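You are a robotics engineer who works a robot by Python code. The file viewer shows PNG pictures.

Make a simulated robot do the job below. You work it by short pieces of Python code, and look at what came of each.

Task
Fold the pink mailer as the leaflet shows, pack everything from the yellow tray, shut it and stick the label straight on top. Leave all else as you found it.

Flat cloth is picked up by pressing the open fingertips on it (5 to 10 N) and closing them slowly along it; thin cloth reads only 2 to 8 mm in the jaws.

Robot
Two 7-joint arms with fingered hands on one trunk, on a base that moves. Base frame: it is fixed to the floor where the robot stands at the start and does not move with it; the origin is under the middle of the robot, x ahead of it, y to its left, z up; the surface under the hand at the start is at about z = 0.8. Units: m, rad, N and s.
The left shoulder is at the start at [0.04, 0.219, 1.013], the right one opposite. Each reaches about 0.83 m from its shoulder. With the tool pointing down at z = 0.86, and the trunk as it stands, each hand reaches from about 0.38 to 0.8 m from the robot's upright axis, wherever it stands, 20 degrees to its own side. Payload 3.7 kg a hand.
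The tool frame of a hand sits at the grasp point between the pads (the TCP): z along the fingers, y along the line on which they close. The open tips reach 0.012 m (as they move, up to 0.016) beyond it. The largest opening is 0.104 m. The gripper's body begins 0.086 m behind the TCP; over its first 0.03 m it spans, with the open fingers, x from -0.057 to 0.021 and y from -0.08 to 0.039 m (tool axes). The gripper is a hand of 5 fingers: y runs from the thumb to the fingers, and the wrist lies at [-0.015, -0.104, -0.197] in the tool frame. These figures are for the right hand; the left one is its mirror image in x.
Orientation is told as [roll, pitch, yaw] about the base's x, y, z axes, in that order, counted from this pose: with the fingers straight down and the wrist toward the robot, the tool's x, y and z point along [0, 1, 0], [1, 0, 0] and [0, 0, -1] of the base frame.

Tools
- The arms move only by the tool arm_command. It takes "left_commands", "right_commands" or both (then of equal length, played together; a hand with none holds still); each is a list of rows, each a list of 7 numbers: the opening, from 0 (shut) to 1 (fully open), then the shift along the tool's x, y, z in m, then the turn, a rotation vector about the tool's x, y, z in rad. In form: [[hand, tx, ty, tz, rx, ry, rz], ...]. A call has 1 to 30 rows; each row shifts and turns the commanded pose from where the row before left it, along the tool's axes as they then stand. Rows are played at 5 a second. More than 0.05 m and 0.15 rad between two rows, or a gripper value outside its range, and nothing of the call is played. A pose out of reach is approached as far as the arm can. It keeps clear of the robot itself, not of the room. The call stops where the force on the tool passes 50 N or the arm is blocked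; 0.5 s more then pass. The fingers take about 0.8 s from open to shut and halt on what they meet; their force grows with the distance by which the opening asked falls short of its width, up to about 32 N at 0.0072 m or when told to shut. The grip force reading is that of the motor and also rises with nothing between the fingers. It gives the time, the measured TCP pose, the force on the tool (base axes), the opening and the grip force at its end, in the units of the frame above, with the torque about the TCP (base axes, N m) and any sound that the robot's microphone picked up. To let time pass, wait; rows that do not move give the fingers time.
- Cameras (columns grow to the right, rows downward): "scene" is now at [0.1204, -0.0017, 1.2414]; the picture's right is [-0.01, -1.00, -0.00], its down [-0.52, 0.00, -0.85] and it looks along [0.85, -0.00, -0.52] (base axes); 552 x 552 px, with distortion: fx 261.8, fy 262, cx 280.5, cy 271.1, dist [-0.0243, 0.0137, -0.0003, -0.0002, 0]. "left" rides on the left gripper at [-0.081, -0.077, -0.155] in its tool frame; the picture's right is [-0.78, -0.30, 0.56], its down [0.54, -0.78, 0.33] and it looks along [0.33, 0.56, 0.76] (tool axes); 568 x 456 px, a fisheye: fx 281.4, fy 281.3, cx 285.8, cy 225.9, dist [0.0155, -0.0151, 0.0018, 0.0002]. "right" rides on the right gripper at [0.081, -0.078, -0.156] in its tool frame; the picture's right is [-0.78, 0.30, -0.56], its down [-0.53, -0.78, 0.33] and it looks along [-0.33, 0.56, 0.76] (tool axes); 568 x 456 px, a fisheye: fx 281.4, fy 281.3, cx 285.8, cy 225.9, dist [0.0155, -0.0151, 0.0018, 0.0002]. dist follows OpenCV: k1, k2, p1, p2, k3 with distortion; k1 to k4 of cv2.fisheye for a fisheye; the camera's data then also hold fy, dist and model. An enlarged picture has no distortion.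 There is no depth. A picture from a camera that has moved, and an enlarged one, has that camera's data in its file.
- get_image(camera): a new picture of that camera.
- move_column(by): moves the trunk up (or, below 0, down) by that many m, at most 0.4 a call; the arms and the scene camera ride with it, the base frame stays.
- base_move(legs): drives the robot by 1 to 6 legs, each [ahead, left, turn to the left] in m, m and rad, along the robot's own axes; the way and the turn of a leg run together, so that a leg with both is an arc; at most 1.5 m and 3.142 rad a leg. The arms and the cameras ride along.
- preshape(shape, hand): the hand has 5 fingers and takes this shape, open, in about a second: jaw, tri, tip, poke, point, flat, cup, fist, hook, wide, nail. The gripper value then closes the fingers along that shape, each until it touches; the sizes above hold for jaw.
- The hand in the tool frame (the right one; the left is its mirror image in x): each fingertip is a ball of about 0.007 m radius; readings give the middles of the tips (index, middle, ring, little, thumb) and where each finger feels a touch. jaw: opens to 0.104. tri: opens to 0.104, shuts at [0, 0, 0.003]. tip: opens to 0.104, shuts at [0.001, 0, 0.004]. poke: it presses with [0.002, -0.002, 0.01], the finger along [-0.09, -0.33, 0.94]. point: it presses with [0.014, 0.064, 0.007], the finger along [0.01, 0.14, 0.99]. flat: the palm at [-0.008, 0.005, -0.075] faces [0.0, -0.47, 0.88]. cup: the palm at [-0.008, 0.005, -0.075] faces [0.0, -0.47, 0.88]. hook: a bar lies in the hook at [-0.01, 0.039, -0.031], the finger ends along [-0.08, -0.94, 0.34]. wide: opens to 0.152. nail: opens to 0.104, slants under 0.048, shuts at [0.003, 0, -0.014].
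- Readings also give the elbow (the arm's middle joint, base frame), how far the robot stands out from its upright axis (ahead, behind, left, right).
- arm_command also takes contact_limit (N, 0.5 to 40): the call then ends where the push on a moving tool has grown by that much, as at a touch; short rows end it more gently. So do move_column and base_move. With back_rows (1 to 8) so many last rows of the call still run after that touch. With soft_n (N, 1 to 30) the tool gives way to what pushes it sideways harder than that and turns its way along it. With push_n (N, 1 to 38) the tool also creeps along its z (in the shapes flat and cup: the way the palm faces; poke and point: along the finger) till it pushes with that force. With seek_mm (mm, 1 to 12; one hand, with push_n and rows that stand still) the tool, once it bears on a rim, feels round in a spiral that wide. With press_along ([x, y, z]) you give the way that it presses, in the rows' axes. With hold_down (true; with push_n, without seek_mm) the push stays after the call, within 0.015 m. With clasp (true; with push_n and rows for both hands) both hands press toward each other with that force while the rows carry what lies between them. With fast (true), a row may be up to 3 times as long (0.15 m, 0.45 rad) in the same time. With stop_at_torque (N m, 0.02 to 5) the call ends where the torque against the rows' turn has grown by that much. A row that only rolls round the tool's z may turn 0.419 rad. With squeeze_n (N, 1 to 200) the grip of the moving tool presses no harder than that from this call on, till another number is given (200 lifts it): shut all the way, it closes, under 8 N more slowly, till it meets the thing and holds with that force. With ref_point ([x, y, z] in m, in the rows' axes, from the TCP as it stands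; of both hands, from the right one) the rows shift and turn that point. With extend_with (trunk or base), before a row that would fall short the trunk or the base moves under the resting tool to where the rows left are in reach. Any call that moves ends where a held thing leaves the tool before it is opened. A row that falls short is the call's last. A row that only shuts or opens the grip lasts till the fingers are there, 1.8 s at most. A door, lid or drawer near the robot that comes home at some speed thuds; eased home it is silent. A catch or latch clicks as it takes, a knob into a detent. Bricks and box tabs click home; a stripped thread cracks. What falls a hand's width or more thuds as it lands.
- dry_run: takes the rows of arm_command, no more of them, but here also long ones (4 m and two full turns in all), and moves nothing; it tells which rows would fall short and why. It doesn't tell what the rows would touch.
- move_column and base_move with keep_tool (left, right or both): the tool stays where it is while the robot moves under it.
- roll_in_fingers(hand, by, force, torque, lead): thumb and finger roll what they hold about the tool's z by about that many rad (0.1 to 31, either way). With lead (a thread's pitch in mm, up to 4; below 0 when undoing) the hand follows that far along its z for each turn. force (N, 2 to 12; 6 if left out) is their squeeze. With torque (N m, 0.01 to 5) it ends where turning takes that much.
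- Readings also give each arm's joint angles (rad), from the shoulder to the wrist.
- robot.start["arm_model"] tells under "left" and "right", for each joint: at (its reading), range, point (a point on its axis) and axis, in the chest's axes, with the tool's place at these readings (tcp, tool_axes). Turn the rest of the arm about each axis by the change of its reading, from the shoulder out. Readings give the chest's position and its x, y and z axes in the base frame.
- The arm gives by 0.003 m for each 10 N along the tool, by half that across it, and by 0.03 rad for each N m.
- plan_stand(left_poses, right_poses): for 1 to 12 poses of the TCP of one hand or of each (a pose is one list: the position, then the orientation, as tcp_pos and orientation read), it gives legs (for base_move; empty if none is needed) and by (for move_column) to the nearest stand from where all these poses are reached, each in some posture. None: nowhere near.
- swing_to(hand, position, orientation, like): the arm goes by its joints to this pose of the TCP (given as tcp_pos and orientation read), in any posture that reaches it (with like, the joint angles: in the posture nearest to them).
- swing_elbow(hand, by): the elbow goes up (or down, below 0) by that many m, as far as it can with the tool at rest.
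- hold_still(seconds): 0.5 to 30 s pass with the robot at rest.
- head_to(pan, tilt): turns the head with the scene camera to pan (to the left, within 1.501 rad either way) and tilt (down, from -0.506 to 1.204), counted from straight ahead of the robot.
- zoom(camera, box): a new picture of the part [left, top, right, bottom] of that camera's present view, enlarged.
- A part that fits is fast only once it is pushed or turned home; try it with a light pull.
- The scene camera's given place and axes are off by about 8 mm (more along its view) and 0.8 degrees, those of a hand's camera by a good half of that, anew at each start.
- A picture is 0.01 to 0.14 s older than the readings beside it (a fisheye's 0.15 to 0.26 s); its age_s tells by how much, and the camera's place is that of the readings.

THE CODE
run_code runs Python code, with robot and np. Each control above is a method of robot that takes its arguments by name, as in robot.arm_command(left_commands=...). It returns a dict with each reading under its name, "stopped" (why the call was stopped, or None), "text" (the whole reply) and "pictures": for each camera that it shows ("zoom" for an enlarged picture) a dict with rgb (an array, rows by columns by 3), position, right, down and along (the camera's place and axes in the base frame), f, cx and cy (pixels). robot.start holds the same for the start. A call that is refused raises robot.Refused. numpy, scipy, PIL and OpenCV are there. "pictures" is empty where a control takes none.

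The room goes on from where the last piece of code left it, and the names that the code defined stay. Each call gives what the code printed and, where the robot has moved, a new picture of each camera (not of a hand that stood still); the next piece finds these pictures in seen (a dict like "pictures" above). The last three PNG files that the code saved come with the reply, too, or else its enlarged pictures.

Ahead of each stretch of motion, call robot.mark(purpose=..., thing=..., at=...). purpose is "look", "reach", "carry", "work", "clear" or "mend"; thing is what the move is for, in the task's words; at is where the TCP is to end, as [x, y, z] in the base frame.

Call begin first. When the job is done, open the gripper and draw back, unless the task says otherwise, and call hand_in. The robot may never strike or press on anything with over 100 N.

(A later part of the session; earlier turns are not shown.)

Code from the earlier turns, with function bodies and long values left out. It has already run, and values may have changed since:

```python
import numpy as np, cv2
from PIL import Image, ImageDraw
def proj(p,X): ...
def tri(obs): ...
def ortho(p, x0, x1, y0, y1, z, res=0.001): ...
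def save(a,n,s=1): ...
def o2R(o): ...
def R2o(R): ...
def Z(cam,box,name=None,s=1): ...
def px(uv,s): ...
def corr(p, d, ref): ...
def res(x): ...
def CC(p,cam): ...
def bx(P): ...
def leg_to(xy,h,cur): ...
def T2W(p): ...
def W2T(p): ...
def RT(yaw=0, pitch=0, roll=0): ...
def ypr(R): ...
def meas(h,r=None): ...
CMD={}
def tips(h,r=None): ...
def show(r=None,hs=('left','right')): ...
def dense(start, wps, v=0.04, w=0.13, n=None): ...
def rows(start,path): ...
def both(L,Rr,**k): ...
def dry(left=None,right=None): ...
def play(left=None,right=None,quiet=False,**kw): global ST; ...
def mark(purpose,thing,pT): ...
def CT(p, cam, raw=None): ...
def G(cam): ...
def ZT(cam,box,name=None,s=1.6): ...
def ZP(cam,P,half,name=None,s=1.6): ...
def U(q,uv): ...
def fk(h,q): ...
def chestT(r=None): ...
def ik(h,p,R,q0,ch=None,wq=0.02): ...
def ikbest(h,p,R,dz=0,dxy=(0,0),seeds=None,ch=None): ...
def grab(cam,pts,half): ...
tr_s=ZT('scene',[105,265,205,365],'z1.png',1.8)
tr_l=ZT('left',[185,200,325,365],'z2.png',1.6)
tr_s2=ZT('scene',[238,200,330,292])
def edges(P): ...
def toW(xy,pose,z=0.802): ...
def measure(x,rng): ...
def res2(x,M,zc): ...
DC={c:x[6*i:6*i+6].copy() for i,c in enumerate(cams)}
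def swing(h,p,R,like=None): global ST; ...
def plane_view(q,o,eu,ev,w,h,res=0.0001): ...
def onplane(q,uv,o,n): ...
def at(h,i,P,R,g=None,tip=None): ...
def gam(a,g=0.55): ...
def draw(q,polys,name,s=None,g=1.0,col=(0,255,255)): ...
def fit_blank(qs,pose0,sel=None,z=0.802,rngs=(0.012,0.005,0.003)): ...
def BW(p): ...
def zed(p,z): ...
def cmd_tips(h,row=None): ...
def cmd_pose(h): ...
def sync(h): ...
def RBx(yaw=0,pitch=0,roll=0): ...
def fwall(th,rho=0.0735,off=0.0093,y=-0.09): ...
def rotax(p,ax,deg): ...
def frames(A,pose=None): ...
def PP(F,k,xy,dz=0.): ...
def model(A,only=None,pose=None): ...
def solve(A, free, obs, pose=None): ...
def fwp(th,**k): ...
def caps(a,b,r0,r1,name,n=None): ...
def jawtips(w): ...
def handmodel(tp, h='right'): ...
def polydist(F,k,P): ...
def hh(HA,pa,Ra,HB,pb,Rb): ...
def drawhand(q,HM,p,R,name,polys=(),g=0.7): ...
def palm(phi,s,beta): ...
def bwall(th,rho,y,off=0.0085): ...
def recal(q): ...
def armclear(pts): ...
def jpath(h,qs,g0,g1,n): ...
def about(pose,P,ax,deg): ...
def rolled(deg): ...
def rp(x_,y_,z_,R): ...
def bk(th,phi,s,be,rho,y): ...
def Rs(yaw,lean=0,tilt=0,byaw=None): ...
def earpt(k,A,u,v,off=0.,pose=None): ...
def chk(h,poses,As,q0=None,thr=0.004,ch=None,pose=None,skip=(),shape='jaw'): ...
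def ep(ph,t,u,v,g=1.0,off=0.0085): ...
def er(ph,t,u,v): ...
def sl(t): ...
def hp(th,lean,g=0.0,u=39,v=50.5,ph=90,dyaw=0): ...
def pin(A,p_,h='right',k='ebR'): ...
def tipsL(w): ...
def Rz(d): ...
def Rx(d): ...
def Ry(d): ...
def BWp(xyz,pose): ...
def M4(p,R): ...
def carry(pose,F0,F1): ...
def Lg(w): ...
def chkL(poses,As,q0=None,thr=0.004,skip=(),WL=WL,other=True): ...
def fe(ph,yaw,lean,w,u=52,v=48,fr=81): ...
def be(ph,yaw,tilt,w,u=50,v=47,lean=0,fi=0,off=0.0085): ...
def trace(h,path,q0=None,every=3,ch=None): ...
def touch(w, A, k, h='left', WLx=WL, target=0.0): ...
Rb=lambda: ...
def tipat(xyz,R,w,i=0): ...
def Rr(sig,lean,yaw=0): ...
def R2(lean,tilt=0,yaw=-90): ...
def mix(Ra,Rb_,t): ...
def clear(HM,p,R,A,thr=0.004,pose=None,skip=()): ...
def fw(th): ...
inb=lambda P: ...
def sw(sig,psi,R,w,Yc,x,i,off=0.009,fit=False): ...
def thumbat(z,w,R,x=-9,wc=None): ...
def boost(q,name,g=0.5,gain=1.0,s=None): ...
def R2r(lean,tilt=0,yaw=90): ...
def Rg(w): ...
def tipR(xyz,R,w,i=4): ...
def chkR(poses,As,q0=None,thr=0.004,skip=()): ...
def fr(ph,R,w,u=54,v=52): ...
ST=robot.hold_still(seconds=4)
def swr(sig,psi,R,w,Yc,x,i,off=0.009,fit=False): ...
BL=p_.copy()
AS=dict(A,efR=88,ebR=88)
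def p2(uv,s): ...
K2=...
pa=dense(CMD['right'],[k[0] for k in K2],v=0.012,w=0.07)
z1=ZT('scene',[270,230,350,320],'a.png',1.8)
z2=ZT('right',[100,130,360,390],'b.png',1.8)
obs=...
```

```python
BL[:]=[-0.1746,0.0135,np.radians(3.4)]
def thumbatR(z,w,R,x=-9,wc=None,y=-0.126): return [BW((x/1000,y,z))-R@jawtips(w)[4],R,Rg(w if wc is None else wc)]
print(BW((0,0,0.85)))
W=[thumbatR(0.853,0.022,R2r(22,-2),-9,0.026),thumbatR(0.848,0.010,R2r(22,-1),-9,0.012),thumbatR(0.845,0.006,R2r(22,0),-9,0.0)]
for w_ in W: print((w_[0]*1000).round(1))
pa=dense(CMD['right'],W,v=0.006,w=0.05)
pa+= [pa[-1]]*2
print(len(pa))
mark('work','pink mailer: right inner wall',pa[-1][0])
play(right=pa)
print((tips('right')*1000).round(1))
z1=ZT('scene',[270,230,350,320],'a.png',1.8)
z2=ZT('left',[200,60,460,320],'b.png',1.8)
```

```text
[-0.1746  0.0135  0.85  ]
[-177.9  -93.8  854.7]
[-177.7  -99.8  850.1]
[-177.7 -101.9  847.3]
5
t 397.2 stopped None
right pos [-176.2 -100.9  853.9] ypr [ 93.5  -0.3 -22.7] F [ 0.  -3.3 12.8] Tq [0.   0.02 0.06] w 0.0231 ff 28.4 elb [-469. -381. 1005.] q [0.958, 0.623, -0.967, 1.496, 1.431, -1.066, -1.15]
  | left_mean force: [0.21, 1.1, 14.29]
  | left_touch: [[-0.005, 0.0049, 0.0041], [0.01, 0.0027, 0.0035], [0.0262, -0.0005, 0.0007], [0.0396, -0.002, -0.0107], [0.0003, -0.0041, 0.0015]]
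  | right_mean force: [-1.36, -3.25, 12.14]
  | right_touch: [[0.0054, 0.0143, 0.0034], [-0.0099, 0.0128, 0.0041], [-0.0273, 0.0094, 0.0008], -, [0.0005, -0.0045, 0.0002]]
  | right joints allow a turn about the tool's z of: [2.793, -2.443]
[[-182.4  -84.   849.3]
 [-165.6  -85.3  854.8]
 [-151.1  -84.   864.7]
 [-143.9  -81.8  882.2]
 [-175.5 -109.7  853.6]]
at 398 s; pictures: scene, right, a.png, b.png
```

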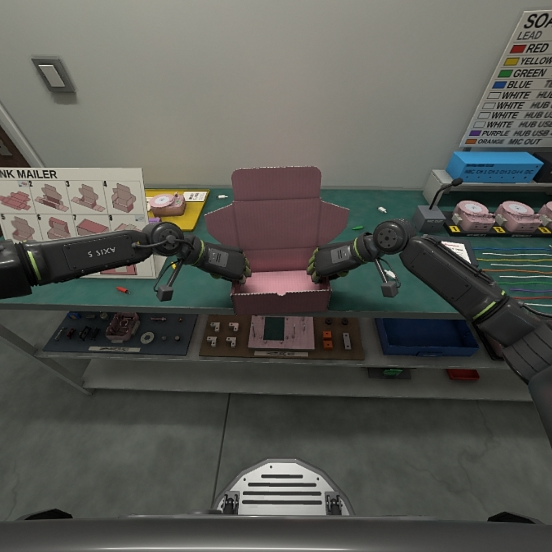

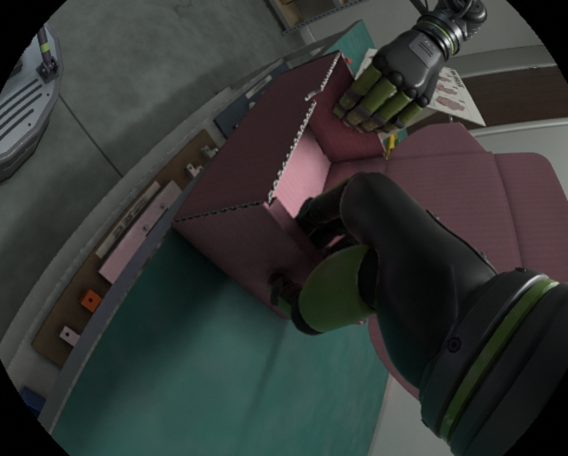

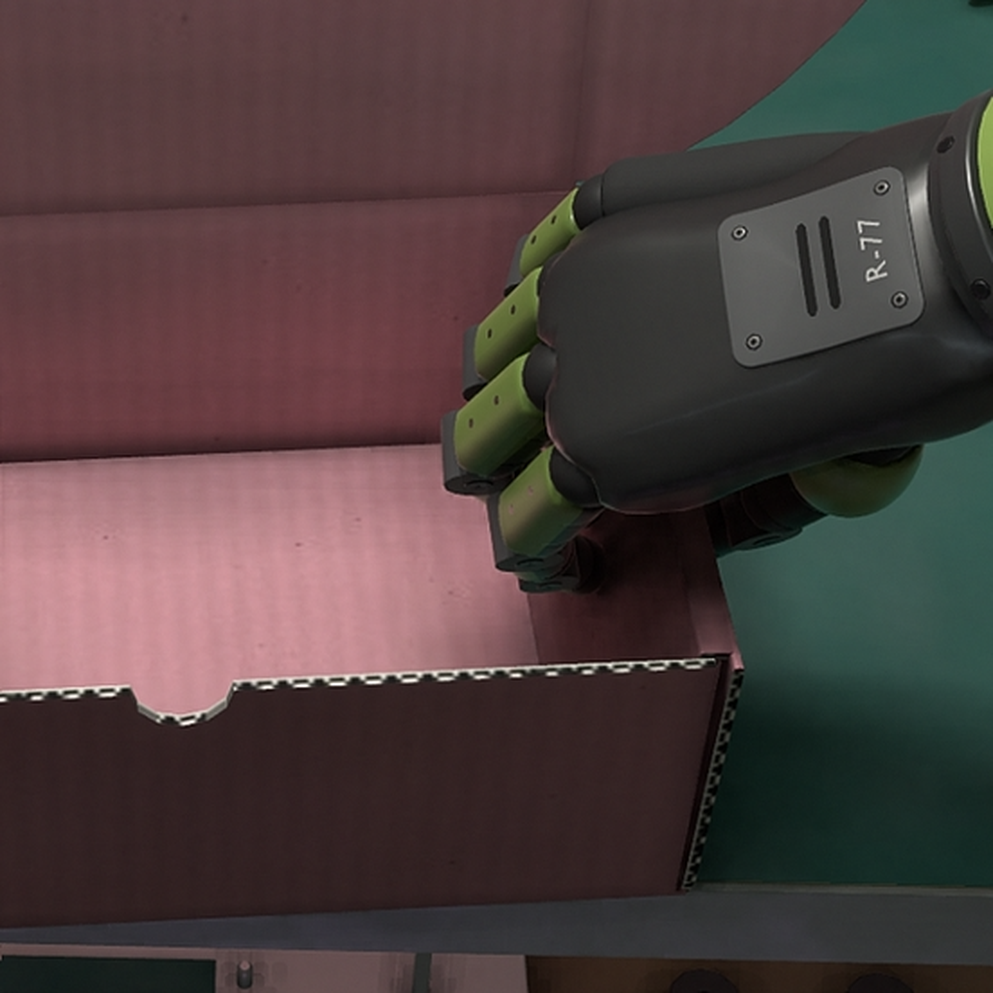

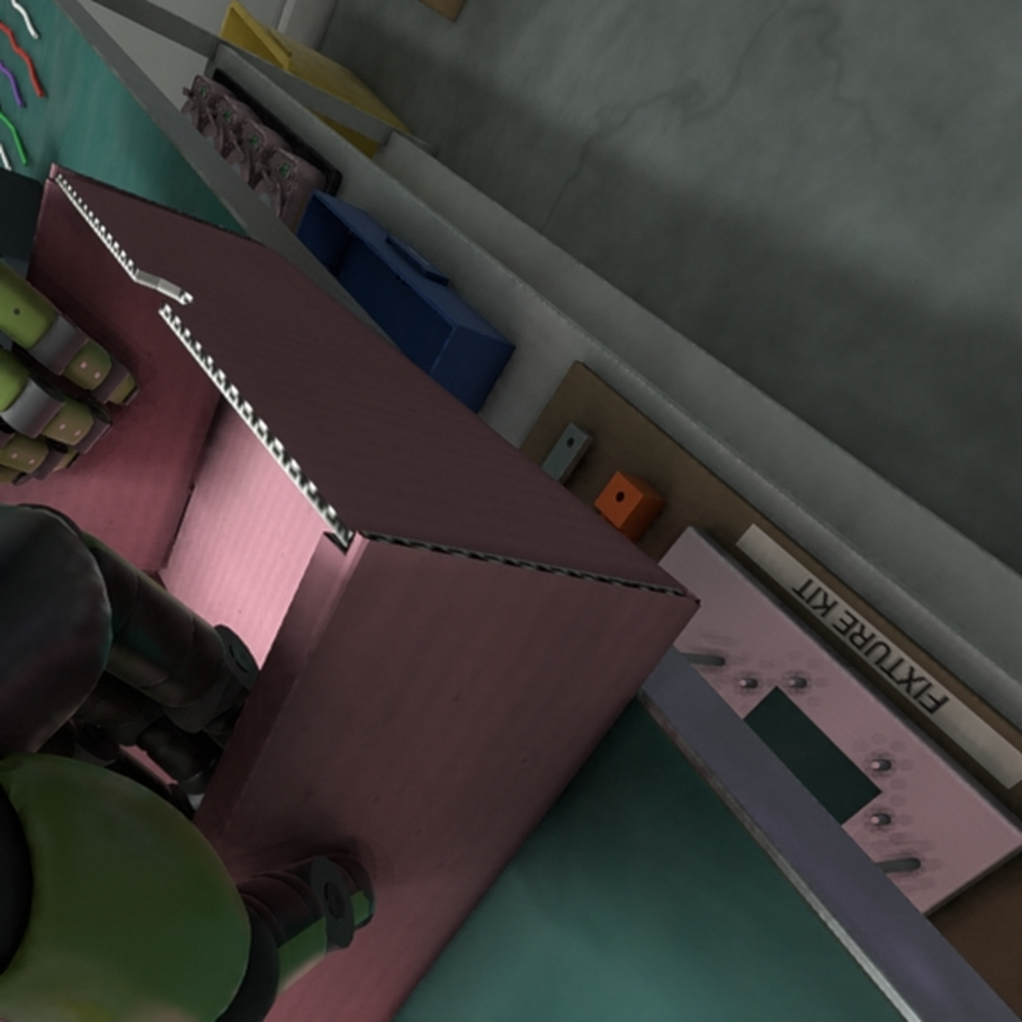

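```python
c=CMD['right']
W=[[c[0]+np.array([0.0005,0.0005,0.0095]),c[1],0.0]]
pa=dense(c,W,v=0.004); pa+=[pa[-1]]*3
mark('work','pink mailer: right inner wall',pa[-1][0])
play(right=pa)
print((tips('right')*1000).round(1))
z1=ZT('scene',[270,230,350,320],'a.png',1.8)
z2=ZT('left',[180,80,340,240],'b.png',1.8)
```

```text
t 399.6 stopped None
right pos [-176.6 -104.6  854.6] ypr [ 93.6   0.1 -22. ] F [ 1.2 -3.4 -0.3] Tq [-0.01  0.06  0.09] w 0.0115 ff 28.3 elb [-469. -380. 1007.] q [0.967, 0.623, -0.969, 1.497, 1.433, -1.086, -1.143]
  | left_mean force: [-1.61, 2.09, 15.81]
  | left_touch: [[-0.0053, 0.005, 0.0037], [0.0104, 0.0022, 0.0039], [0.025, 0.0004, 0.0006], [0.0402, -0.0017, -0.0109], [-0.0003, -0.0054, 0.0025]]
  | right_mean force: [-0.28, -3.37, 0.2]
  | right_touch: [[0.0058, 0.0081, 0.0034], [-0.0115, 0.0074, 0.0023], [-0.0269, 0.0085, -0.0007], [-0.0422, 0.0082, -0.0127], [0.0012, -0.0018, 0.0008]]
  | right joints allow a turn about the tool's z of: [2.967, -2.443]
[[-181.6  -92.9  849.6]
 [-165.1  -91.6  856.6]
 [-153.2  -89.6  865.7]
 [-143.8  -89.5  882.3]
 [-176.7 -110.7  853. ]]
at 400 s; pictures: scene, right, a.png, b.png
```

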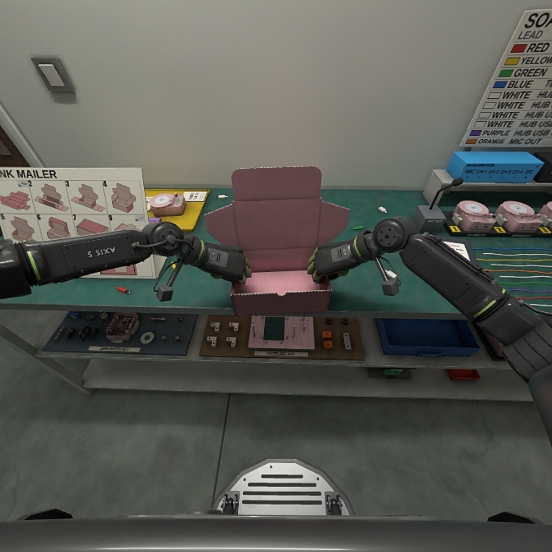

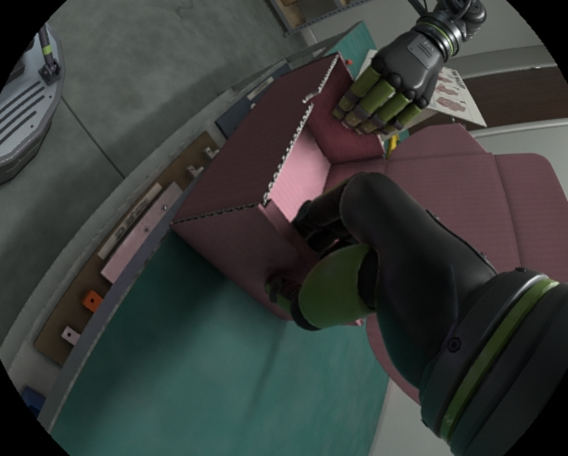

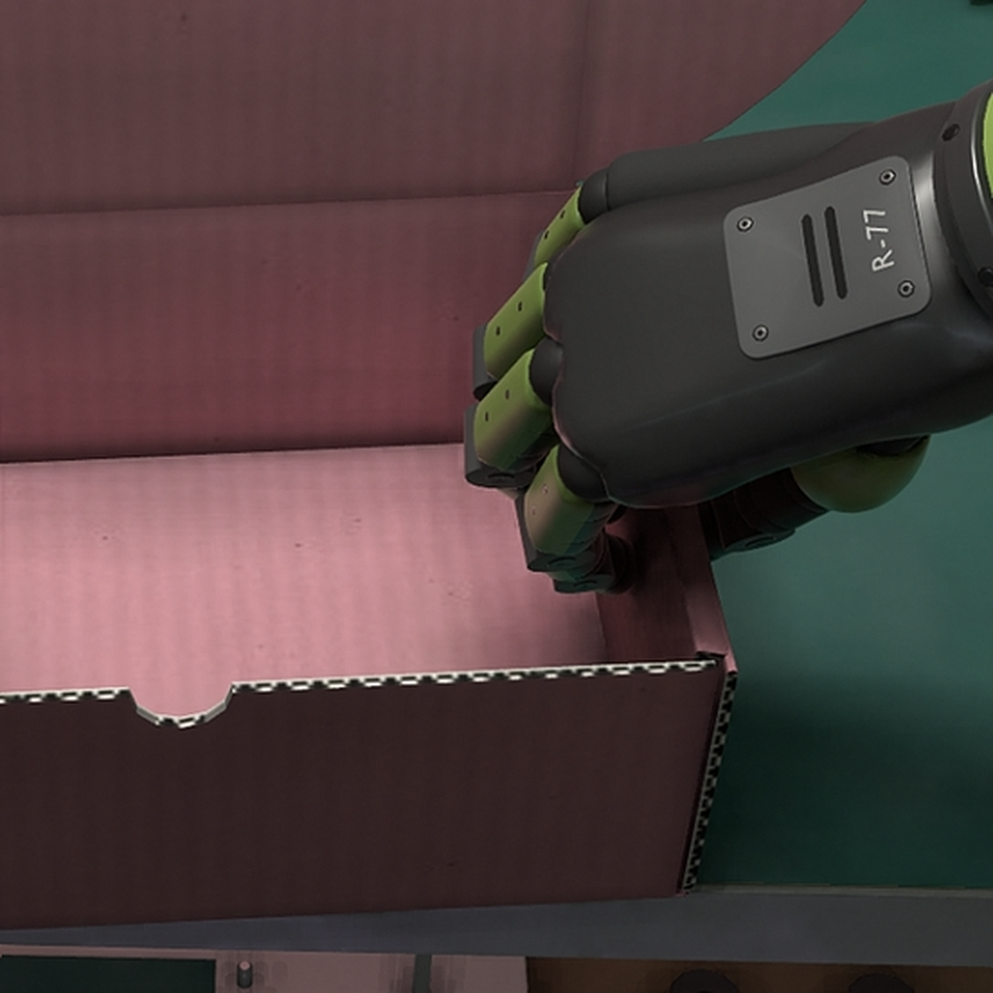

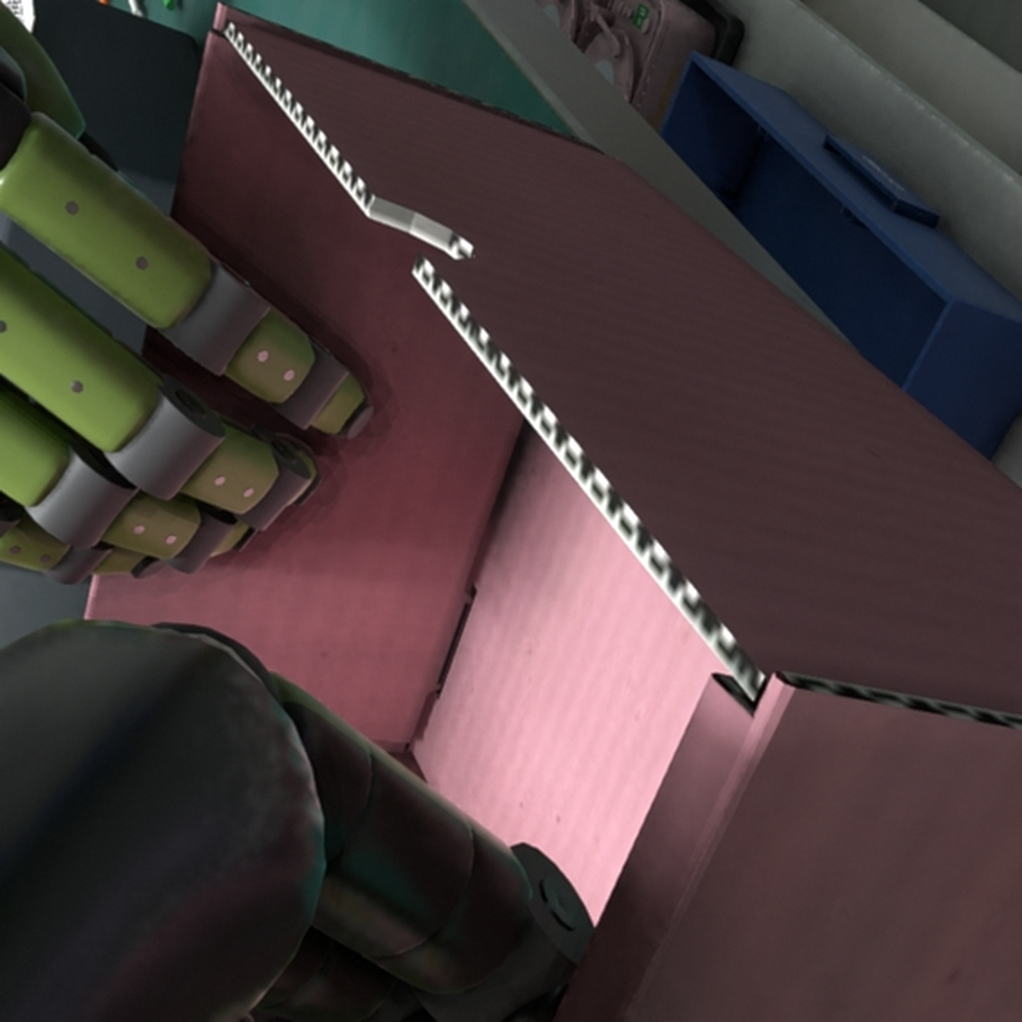

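```python
AS.update(owR=90,spR=90,iwR=90,efR=90,ebR=90)
for x in (-5,5,15):
    W=[thumbatR(z,0.006,R2r(l,0),x,0.0,y=-0.125) for z,l in((0.835,28),(0.824,32),(0.819,32))]
    chkR(W,AS,thr=0.003,skip=('efR','ebR','iwR','owR'))
    print()
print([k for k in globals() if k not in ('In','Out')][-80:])
```

```text
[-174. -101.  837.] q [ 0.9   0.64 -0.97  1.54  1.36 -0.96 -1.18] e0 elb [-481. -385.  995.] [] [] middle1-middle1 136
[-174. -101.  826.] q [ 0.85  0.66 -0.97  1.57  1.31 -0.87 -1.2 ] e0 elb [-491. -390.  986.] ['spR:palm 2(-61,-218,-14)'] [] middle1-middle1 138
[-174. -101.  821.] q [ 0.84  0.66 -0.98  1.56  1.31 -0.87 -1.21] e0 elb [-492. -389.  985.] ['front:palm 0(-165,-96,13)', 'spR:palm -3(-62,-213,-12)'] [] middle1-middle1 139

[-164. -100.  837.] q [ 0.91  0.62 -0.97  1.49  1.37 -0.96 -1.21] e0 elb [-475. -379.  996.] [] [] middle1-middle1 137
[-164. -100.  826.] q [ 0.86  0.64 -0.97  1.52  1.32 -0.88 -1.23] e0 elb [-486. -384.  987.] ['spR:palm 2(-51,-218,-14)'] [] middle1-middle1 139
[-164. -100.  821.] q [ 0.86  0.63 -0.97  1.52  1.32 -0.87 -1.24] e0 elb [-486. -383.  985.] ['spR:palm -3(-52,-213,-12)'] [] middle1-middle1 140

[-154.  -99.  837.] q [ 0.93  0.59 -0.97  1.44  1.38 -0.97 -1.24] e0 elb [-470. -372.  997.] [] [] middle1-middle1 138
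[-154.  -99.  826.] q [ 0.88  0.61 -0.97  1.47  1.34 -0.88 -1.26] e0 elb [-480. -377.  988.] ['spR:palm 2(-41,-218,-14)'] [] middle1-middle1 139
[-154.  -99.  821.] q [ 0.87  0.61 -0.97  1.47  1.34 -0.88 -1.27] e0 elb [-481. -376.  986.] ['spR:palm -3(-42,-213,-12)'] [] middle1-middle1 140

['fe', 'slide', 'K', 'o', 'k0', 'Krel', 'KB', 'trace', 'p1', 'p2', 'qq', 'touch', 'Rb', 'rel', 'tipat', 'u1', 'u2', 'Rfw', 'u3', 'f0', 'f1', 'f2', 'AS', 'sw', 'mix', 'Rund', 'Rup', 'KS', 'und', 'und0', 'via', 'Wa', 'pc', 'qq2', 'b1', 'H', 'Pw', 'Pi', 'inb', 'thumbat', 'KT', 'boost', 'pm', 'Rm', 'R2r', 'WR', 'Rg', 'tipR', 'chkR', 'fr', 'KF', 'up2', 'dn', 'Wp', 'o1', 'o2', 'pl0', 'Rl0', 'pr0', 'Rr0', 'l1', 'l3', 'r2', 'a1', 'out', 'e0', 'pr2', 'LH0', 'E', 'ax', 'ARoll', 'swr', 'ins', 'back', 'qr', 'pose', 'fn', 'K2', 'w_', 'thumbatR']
at 400 s; pictures: none, as the robot has not moved
```

```python
W=[thumbatR(0.838,0.006,R2r(27,0),-2,0.0,y=-0.1245),thumbatR(0.8245,0.006,R2r(31,0),4,0.0,y=-0.1245)]
for w_ in W: print((w_[0]*1000).round(1))
pa=[CMD['right']]+dense(CMD['right'],W,v=0.008,w=0.05)
mark('work','pink mailer: right inner wall tabs',pa[-1][0])
play(right=pa,squeeze_n=8)
print((tips('right')*1000).round(1))
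```

```text
[-171.  -100.   840.2]
[-165.2  -99.6  826.6]
t 401.3 stopped None
right pos [-165.7  -99.   827.8] ypr [ 93.4  -0.1 -30.9] F [-0.9 -4.3  3.1] Tq [-0.02 -0.03  0.01] w 0.0124 ff 7.7 elb [-483. -386.  986.] q [0.869, 0.635, -0.969, 1.527, 1.328, -0.901, -1.218]
  | left_touch: [[-0.0053, 0.0049, 0.0044], [0.0093, 0.0029, 0.0045], [0.0261, 0.0004, -0.0001], [0.041, -0.0018, -0.0106], [0.0003, -0.005, 0.0031]]
  | right_touch: [[0.0055, 0.0049, 0.0024], [-0.0109, 0.005, 0.0031], -, -, [0.0022, -0.0045, 0.0024]]
  | right joints allow a turn about the tool's z of: [1.745, -3.142]
[[-170.5  -87.8  822.2]
 [-155.4  -86.7  831.5]
 [-143.3  -85.5  842.2]
 [-137.1  -86.8  861. ]
 [-165.6 -108.6  825.1]]
at 401 s; pictures: scene, right
```

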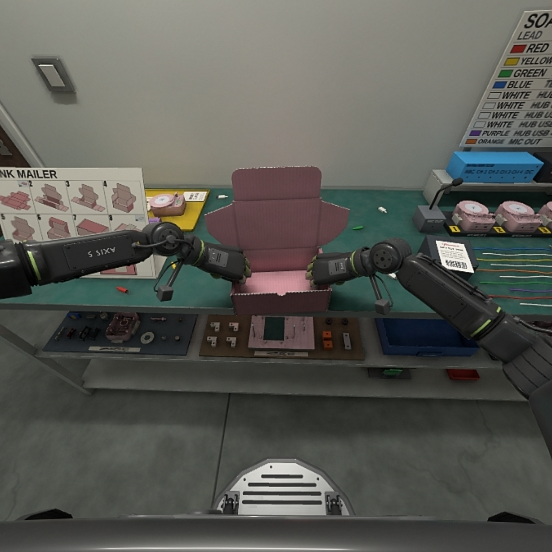

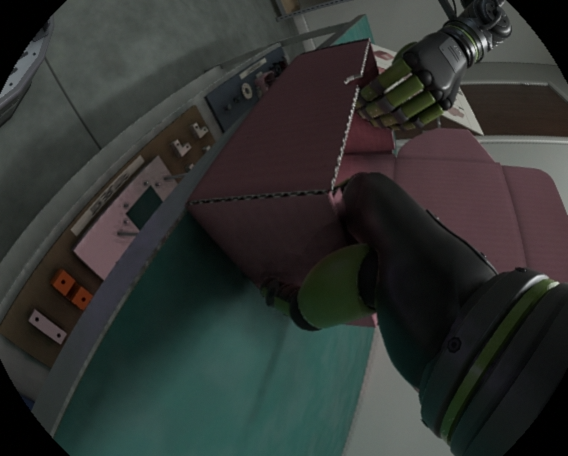

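```python
c=CMD['right']
W=[[c[0]+np.array([0,-0.003,-0.004]),c[1],0.0],[c[0]+np.array([0,-0.003,-0.028]),c[1],0.0]]
pa=dense(c,W,v=0.003)
mark('work','pink mailer: right inner wall tabs',c[0]+np.array([0,-0.003,-0.006]))
play(right=pa,contact_limit=21)
print((tips('right')*1000).round(1))
show(hs=['left'])
```

```text
t 403.7 stopped stopped in row 9 (right hand): the force on the tool changed by as much as was asked; the commanded pose now lies on the row's line, as far along as the tool got
right pos [-162.8 -100.6  820.6] ypr [ 93.   -0.3 -30. ] F [-1.3 -0.6  4.9] Tq [-0.12  0.27 -0.08] w 0.0125 ff 8.3 elb [-482. -383.  985.] q [0.862, 0.628, -0.967, 1.506, 1.335, -0.901, -1.225]
  | left_touch: [[-0.0045, 0.005, 0.0034], [0.01, 0.0027, 0.0036], [0.0259, 0.0001, -0.0013], -, [-0.0001, -0.0049, 0.0033]]
  | right_touch: [[0.0063, 0.0061, 0.003], [-0.0113, 0.0064, 0.0042], -, [-0.0419, 0.0056, -0.0119], [-0.0001, -0.0048, 0.0018]]
  | right joints allow a turn about the tool's z of: [1.745, -3.142]
  | heard: click, click
  | stopped in row 9 (right hand): the force on the tool changed by as much as was asked; the commanded pose now lies on the row's line, as far along as the tool got
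[[-166.3  -89.1  815. ]
 [-151.7  -89.5  822.1]
 [-139.9  -86.2  833.5]
 [-133.   -88.3  851.6]
 [-161.9 -110.2  818.6]]
t 403.7 stopped stopped in row 9 (right hand): the force on the tool changed by as much as was asked; the commanded pose now lies on the row's line, as far along as the tool got
left pos [-181.6  130.5  858.8] ypr [-98.1   0.6  26.5] F [-2.6 -0.5  4.7] Tq [0.06 0.02 0.03] w 0.0026 ff 27.5 elb [-446.  432. 1132.] q [1.518, 0.745, -1.84, 1.55, -1.141, 0.583, 1.784]
  | left_touch: [[-0.0045, 0.005, 0.0034], [0.01, 0.0027, 0.0036], [0.0259, 0.0001, -0.0013], -, [-0.0001, -0.0049, 0.0033]]
  | right_touch: [[0.0063, 0.0061, 0.003], [-0.0113, 0.0064, 0.0042], -, [-0.0419, 0.0056, -0.0119], [-0.0001, -0.0048, 0.0018]]
  | right joints allow a turn about the tool's z of: [1.745, -3.142]
  | heard: click, click
  | stopped in row 9 (right hand): the force on the tool changed by as much as was asked; the commanded pose now lies on the row's line, as far along as the tool got
at 404 s; pictures: scene, right
```

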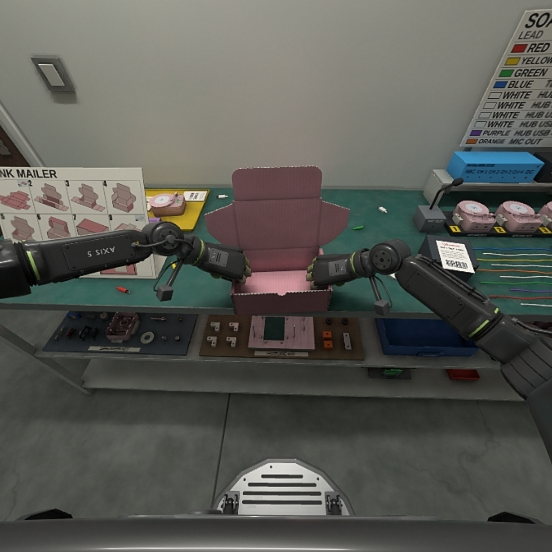

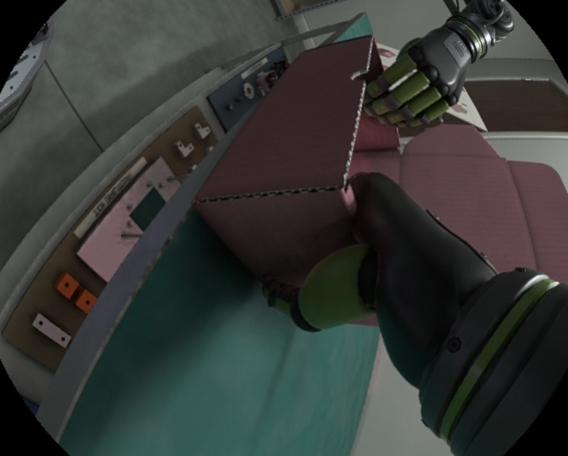

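```python
zt1=ZT('scene',[130,170,230,250],'a.png',2.0)
zl=ZT('scene',[0,160,160,290],'b.png',2.2)
ZT('scene',[150,150,410,380],'c.png',1.8)
print(zt1['position'])
```

```text
[-0.63320043  0.00900599  1.36340073]
at 404 s; pictures: a.png, b.png, c.png
```

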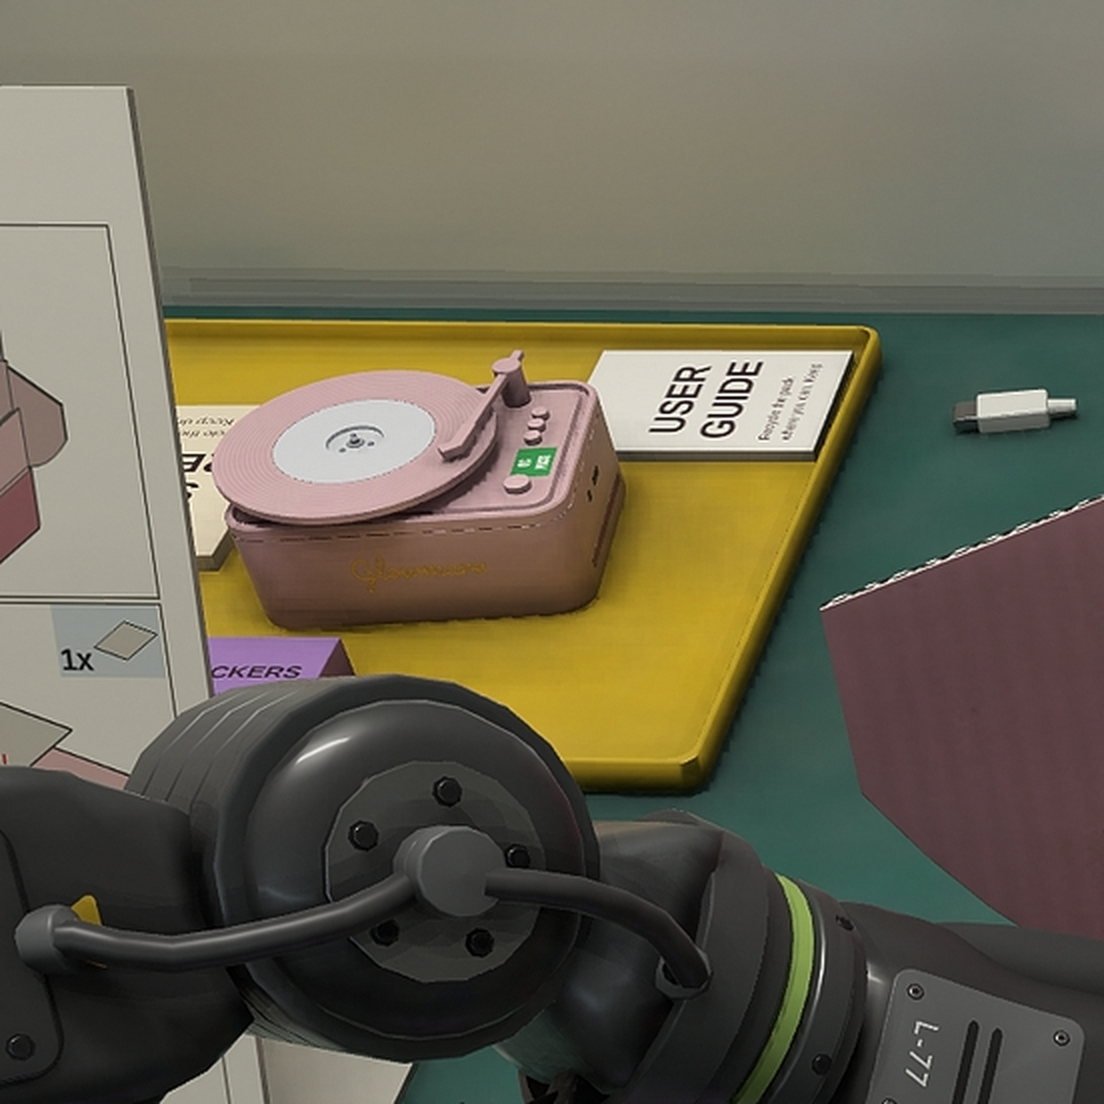

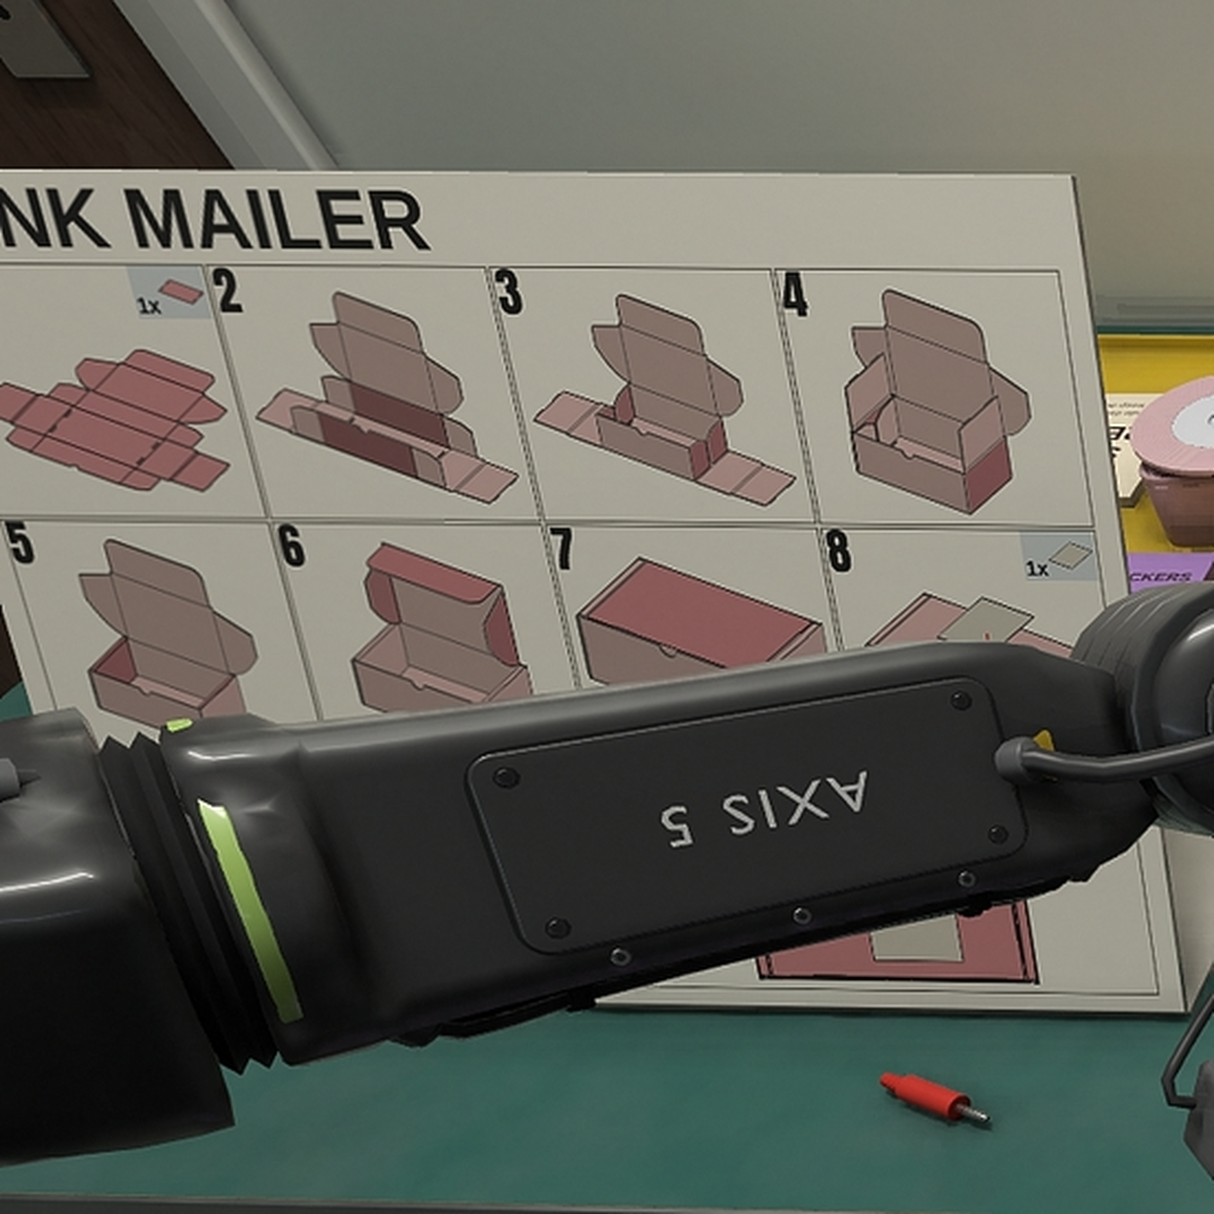

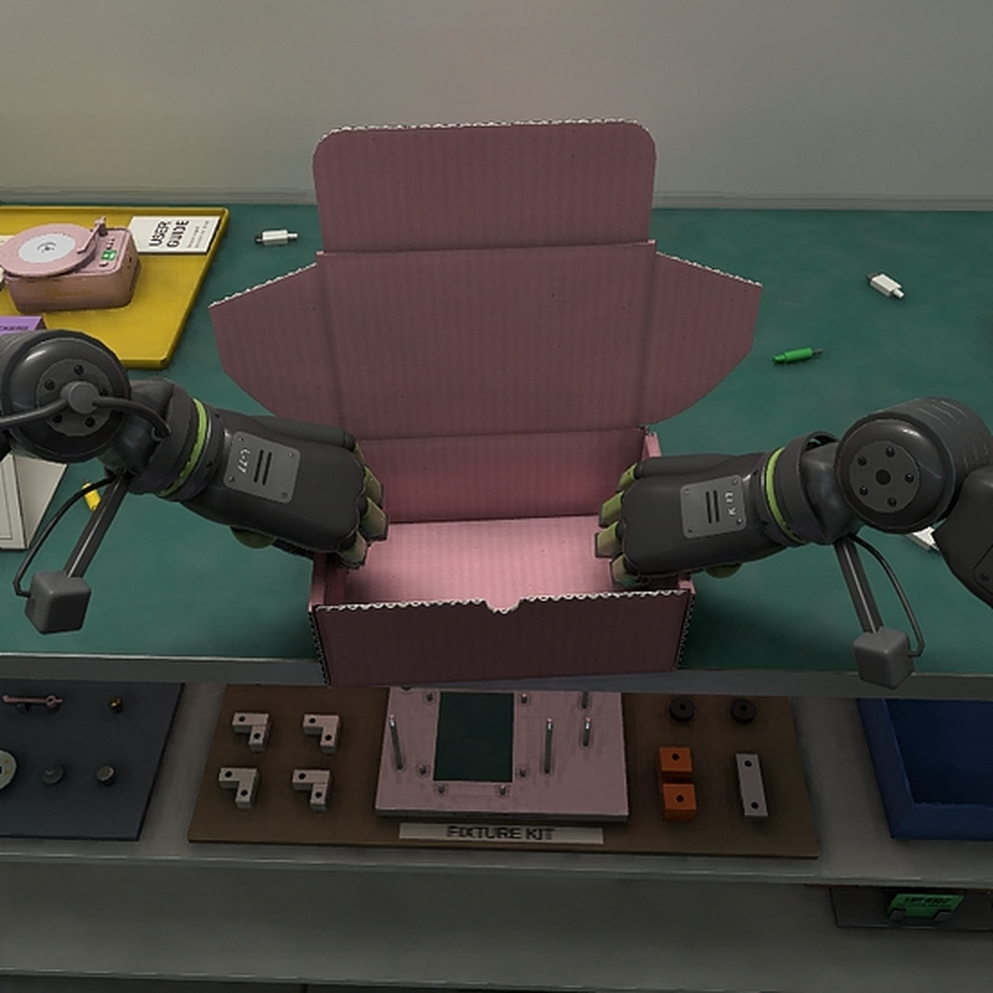

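```python
import os
print(sorted(os.listdir('.'))[:200])
pics=[(k,v) for k,v in globals().items() if isinstance(v,dict) and 'rgb' in v and 'position' in v]
for k,v in pics:
    print(k,v['rgb'].shape,np.round(v['position'],3),np.round(v['along'],2),round(v['f']), 'raw' in v)
print(ST['text'])
```

```text
['.link', '.mark', '.new', '.shown', 'a.png', 'b.png', 'c.png', 'cal.pkl', 'lib.py', 'lib2.py', 'lib3.py', 'lib4.py', 'now.json', 'o0.png', 'o1.png', 'o2.png', 'pics', 'printed.txt', 'v0.pkl', 'z1.png', 'z2.png', 'z3.png']
zs (552, 552, 3) [ 0.12  -0.002  1.241] [ 0.85 -0.   -0.52] 558 False
zr (568, 568, 3) [ 0.362 -0.261  1.15 ] [ 0.56 -0.33 -0.76] 222 False
zl (552, 552, 3) [-0.633  0.009  1.363] [ 0.69  0.01 -0.73] 892 True
a (568, 568, 3) [-0.275 -0.047  0.998] [ 0.64  0.34 -0.69] 1239 True
za (552, 552, 3) [ 0.12  -0.002  1.241] [ 0.85 -0.   -0.52] 1439 False
zb (552, 552, 3) [ 0.12  -0.002  1.241] [ 0.85 -0.   -0.52] 1421 False
zc (552, 552, 3) [ 0.12  -0.002  1.241] [ 0.85 -0.   -0.52] 1148 False
zd (568, 568, 3) [ 0.362 -0.261  1.15 ] [ 0.56 -0.33 -0.76] 1029 False
ze (568, 568, 3) [0.503 0.096 1.124] [ 0.56  0.34 -0.76] 682 False
zf (552, 552, 3) [ 0.12  -0.002  1.241] [ 0.85 -0.   -0.52] 1439 False
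b (568, 568, 3) [-0.071  0.126  0.959] [ 0.34 -0.58 -0.74] 664 True
B (568, 568, 3) [0.507 0.097 1.119] [ 0.56  0.33 -0.76] 306 False
Cc (552, 552, 3) [ 0.112 -0.005  1.248] [ 0.85  0.   -0.53] 1021 False
ZL (568, 568, 3) [ 0.36  -0.259  1.152] [ 0.56 -0.34 -0.76] 644 False
SS (552, 552, 3) [ 0.112 -0.005  1.248] [ 0.85  0.   -0.53] 262 False
t1 (552, 552, 3) [0.221 0.034 1.241] [ 0.81 -0.27 -0.52] 1425 False
g (456, 568, 3) [-0.238 -0.194  0.896] [ 0.69  0.65 -0.32] 281 True
tr_s (552, 552, 3) [-0.447 -0.003  1.387] [ 0.85  0.   -0.53] 1422 True
tr_l (568, 568, 3) [-0.054  0.098  1.258] [ 0.56  0.33 -0.76] 861 True
lb_s (552, 552, 3) [-0.447 -0.003  1.387] [ 0.85  0.   -0.53] 1422 True
lb_r (568, 568, 3) [-0.199 -0.256  1.29 ] [ 0.55 -0.33 -0.76] 1314 True
lf1 (552, 552, 3) [-0.461  0.038  1.373] [ 0.66  0.37 -0.65] 1053 True
lf2 (552, 552, 3) [-0.461  0.038  1.373] [ 0.66  0.37 -0.65] 1587 True
lf3 (552, 552, 3) [-0.461  0.038  1.373] [ 0.66  0.37 -0.65] 1597 True
tr_s2 (552, 552, 3) [-0.461  0.038  1.373] [ 0.66  0.37 -0.65] 1568 True
d (552, 552, 3) [-0.47   0.008  1.364] [ 0.69  0.01 -0.73] 682 True
gs (552, 552, 3) [-0.568  0.008  1.366] [ 0.69  0.01 -0.73] 262 True
qs (552, 552, 3) [-0.634  0.01   1.365] [ 0.69  0.01 -0.73] 262 True
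s (552, 552, 3) [-0.468  0.008  1.365] [ 0.69  0.01 -0.73] 262 True
d0 (552, 552, 3) [-0.57   0.009  1.363] [ 0.69  0.01 -0.73] 899 True
lbs (552, 552, 3) [-0.453 -0.003  1.386] [ 0.85  0.   -0.53] 1422 True
lbr (568, 568, 3) [-0.201 -0.258  1.291] [ 0.55 -0.33 -0.76] 1314 True
z1 (552, 552, 3) [-0.634  0.008  1.364] [ 0.69  0.01 -0.73] 1603 True
z2 (568, 568, 3) [-0.307  0.221  0.956] [ 0.55 -0.64 -0.54] 870 True
z3 (568, 568, 3) [-0.315  0.208  0.905] [ 0.65 -0.58 -0.49] 482 True
z4 (552, 552, 3) [-0.468  0.008  1.365] [ 0.69  0.01 -0.73] 511 True
gr (456, 568, 3) [-0.399 -0.355  0.774] [0.51 0.84 0.18] 281 True
gl (456, 568, 3) [-0.299  0.216  0.958] [ 0.58 -0.62 -0.53] 281 True
qr (456, 568, 3) [-0.327 -0.119  1.009] [ 0.64  0.48 -0.6 ] 281 True
zt1 (552, 552, 3) [-0.633  0.009  1.363] [ 0.69  0.01 -0.73] 1428 True
t: 403.7
left_tcp_pos: [0.5102, 0.0757, 0.8588]
left_orientation: [0.462, 0.01, -2.036]
left_force: [-2.6, 0.3, 4.7]
left_torque: [0.06, 0.0, 0.03]
left_grip_width: 0.0026
left_finger_force: 27.5
left_shape: wide
left_fingertips: [[-0.0049, 0.0087, 0.0037], [0.0108, 0.0068, 0.0041], [0.0272, 0.0049, -0.0004], [0.0423, 0.0026, -0.0125], [-0.0009, -0.0105, 0.0022]]
left_touch: [[-0.0045, 0.005, 0.0034], [0.01, 0.0027, 0.0036], [0.0259, 0.0001, -0.0013], -, [-0.0001, -0.0049, 0.0033]]
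left_joint angles: [1.518, 0.745, -1.84, 1.55, -1.141, 0.583, 1.784]
left_elbow: [0.3553, 0.4452, 1.1322]
right_tcp_pos: [0.4545, -0.1493, 0.8206]
right_orientation: [-0.524, -0.005, 1.299]
right_force: [-1.4, -0.2, 4.9]
right_torque: [-0.03, 0.29, -0.08]
right_grip_width: 0.0125
right_finger_force: 8.3
right_shape: jaw
right_fingertips: [[0.0053, 0.0116, 0.0035], [-0.0109, 0.0105, 0.0046], [-0.0269, 0.0132, 0.0007], [-0.0418, 0.0109, -0.0116], [0.0006, -0.0097, 0.0019]]
right_touch: [[0.0063, 0.0061, 0.003], [-0.0113, 0.0064, 0.0042], -, [-0.0419, 0.0056, -0.0119], [-0.0001, -0.0048, 0.0018]]
right_joint angles: [0.862, 0.628, -0.967, 1.506, 1.335, -0.901, -1.225]
right_elbow: [0.062, -0.3151, 0.9848]
right joints allow a turn about the tool's z of: [1.745, -3.142]
trunk travel left (down, up): [-0.388, 0.084]
robot x, y, heading: [-0.05, 0.1358, -0.319]
stands out: [0.608, 0.352, 0.494, 0.471]
chest position: [-0.0483, 0.1372, 1.151]
chest axes: [[0.9482, -0.3178, -0.0009], [0.3178, 0.9482, -0.0001], [0.0009, -0.0002, 1.0]]
head pan, tilt: [0.002, 0.799]
heard: click, click
stopped in row 9 (right hand): the force on the tool changed by as much as was asked; the commanded pose now lies on the row's line, as far along as the tool got
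at 404 s; pictures: none, as the robot has not moved
```

```python
for k,n in ((tr_s,'a.png'),(tr_l,'b.png'),(tr_s2,'c.png')):
    im=Image.fromarray(k['rgb']); im=im.resize((im.width*2,im.height*2),Image.LANCZOS); im.save(n)
print(tr_s['raw'][1:2], tr_l['raw'][1:2])
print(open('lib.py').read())
print(DC)
```

```text
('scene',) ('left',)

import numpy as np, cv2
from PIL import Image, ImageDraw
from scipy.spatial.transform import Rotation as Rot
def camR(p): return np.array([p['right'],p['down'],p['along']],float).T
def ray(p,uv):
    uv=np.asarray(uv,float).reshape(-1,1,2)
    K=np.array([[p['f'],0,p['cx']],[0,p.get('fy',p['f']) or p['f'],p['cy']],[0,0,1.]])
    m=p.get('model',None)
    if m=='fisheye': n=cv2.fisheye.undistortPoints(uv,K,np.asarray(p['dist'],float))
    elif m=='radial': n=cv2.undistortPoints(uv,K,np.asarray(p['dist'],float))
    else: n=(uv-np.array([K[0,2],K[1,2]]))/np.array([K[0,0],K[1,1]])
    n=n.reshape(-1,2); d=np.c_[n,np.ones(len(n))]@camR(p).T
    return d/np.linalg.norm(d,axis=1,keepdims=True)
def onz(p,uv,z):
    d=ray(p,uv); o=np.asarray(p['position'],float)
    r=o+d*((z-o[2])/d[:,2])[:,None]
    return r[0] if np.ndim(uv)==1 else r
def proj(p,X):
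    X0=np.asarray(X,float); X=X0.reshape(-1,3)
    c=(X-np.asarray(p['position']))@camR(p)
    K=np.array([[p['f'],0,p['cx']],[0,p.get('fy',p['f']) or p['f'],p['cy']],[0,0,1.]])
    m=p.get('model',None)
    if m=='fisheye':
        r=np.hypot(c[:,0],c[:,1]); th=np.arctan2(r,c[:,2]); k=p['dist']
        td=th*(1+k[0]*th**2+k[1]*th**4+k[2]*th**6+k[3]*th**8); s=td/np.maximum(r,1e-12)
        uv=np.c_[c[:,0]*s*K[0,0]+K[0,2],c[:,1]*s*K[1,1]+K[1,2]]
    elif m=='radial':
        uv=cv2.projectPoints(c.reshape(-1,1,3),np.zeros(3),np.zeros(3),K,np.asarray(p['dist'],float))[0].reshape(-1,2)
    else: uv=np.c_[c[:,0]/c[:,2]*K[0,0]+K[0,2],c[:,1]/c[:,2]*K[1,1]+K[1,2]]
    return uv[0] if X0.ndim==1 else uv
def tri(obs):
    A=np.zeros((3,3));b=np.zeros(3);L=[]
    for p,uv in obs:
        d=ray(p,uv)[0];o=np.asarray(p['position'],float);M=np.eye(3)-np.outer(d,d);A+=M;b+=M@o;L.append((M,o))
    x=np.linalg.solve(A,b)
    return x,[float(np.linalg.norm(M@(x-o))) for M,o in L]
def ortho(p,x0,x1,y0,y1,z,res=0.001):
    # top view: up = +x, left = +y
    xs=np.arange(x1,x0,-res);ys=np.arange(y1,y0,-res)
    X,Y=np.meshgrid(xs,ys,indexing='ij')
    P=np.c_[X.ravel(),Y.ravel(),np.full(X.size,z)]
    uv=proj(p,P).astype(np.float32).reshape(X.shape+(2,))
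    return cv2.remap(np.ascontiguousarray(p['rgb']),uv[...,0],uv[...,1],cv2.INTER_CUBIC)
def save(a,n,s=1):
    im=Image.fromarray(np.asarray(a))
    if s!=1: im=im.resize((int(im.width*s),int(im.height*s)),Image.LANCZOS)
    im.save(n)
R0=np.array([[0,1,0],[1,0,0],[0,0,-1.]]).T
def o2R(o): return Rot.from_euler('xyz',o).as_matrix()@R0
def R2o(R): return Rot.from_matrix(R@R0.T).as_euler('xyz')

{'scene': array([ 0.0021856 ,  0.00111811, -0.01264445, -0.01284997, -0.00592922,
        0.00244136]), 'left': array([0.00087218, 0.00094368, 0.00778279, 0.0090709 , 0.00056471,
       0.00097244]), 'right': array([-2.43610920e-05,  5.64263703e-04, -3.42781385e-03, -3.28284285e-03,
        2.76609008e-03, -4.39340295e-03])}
at 404 s; pictures: a.png, b.png, c.png
```

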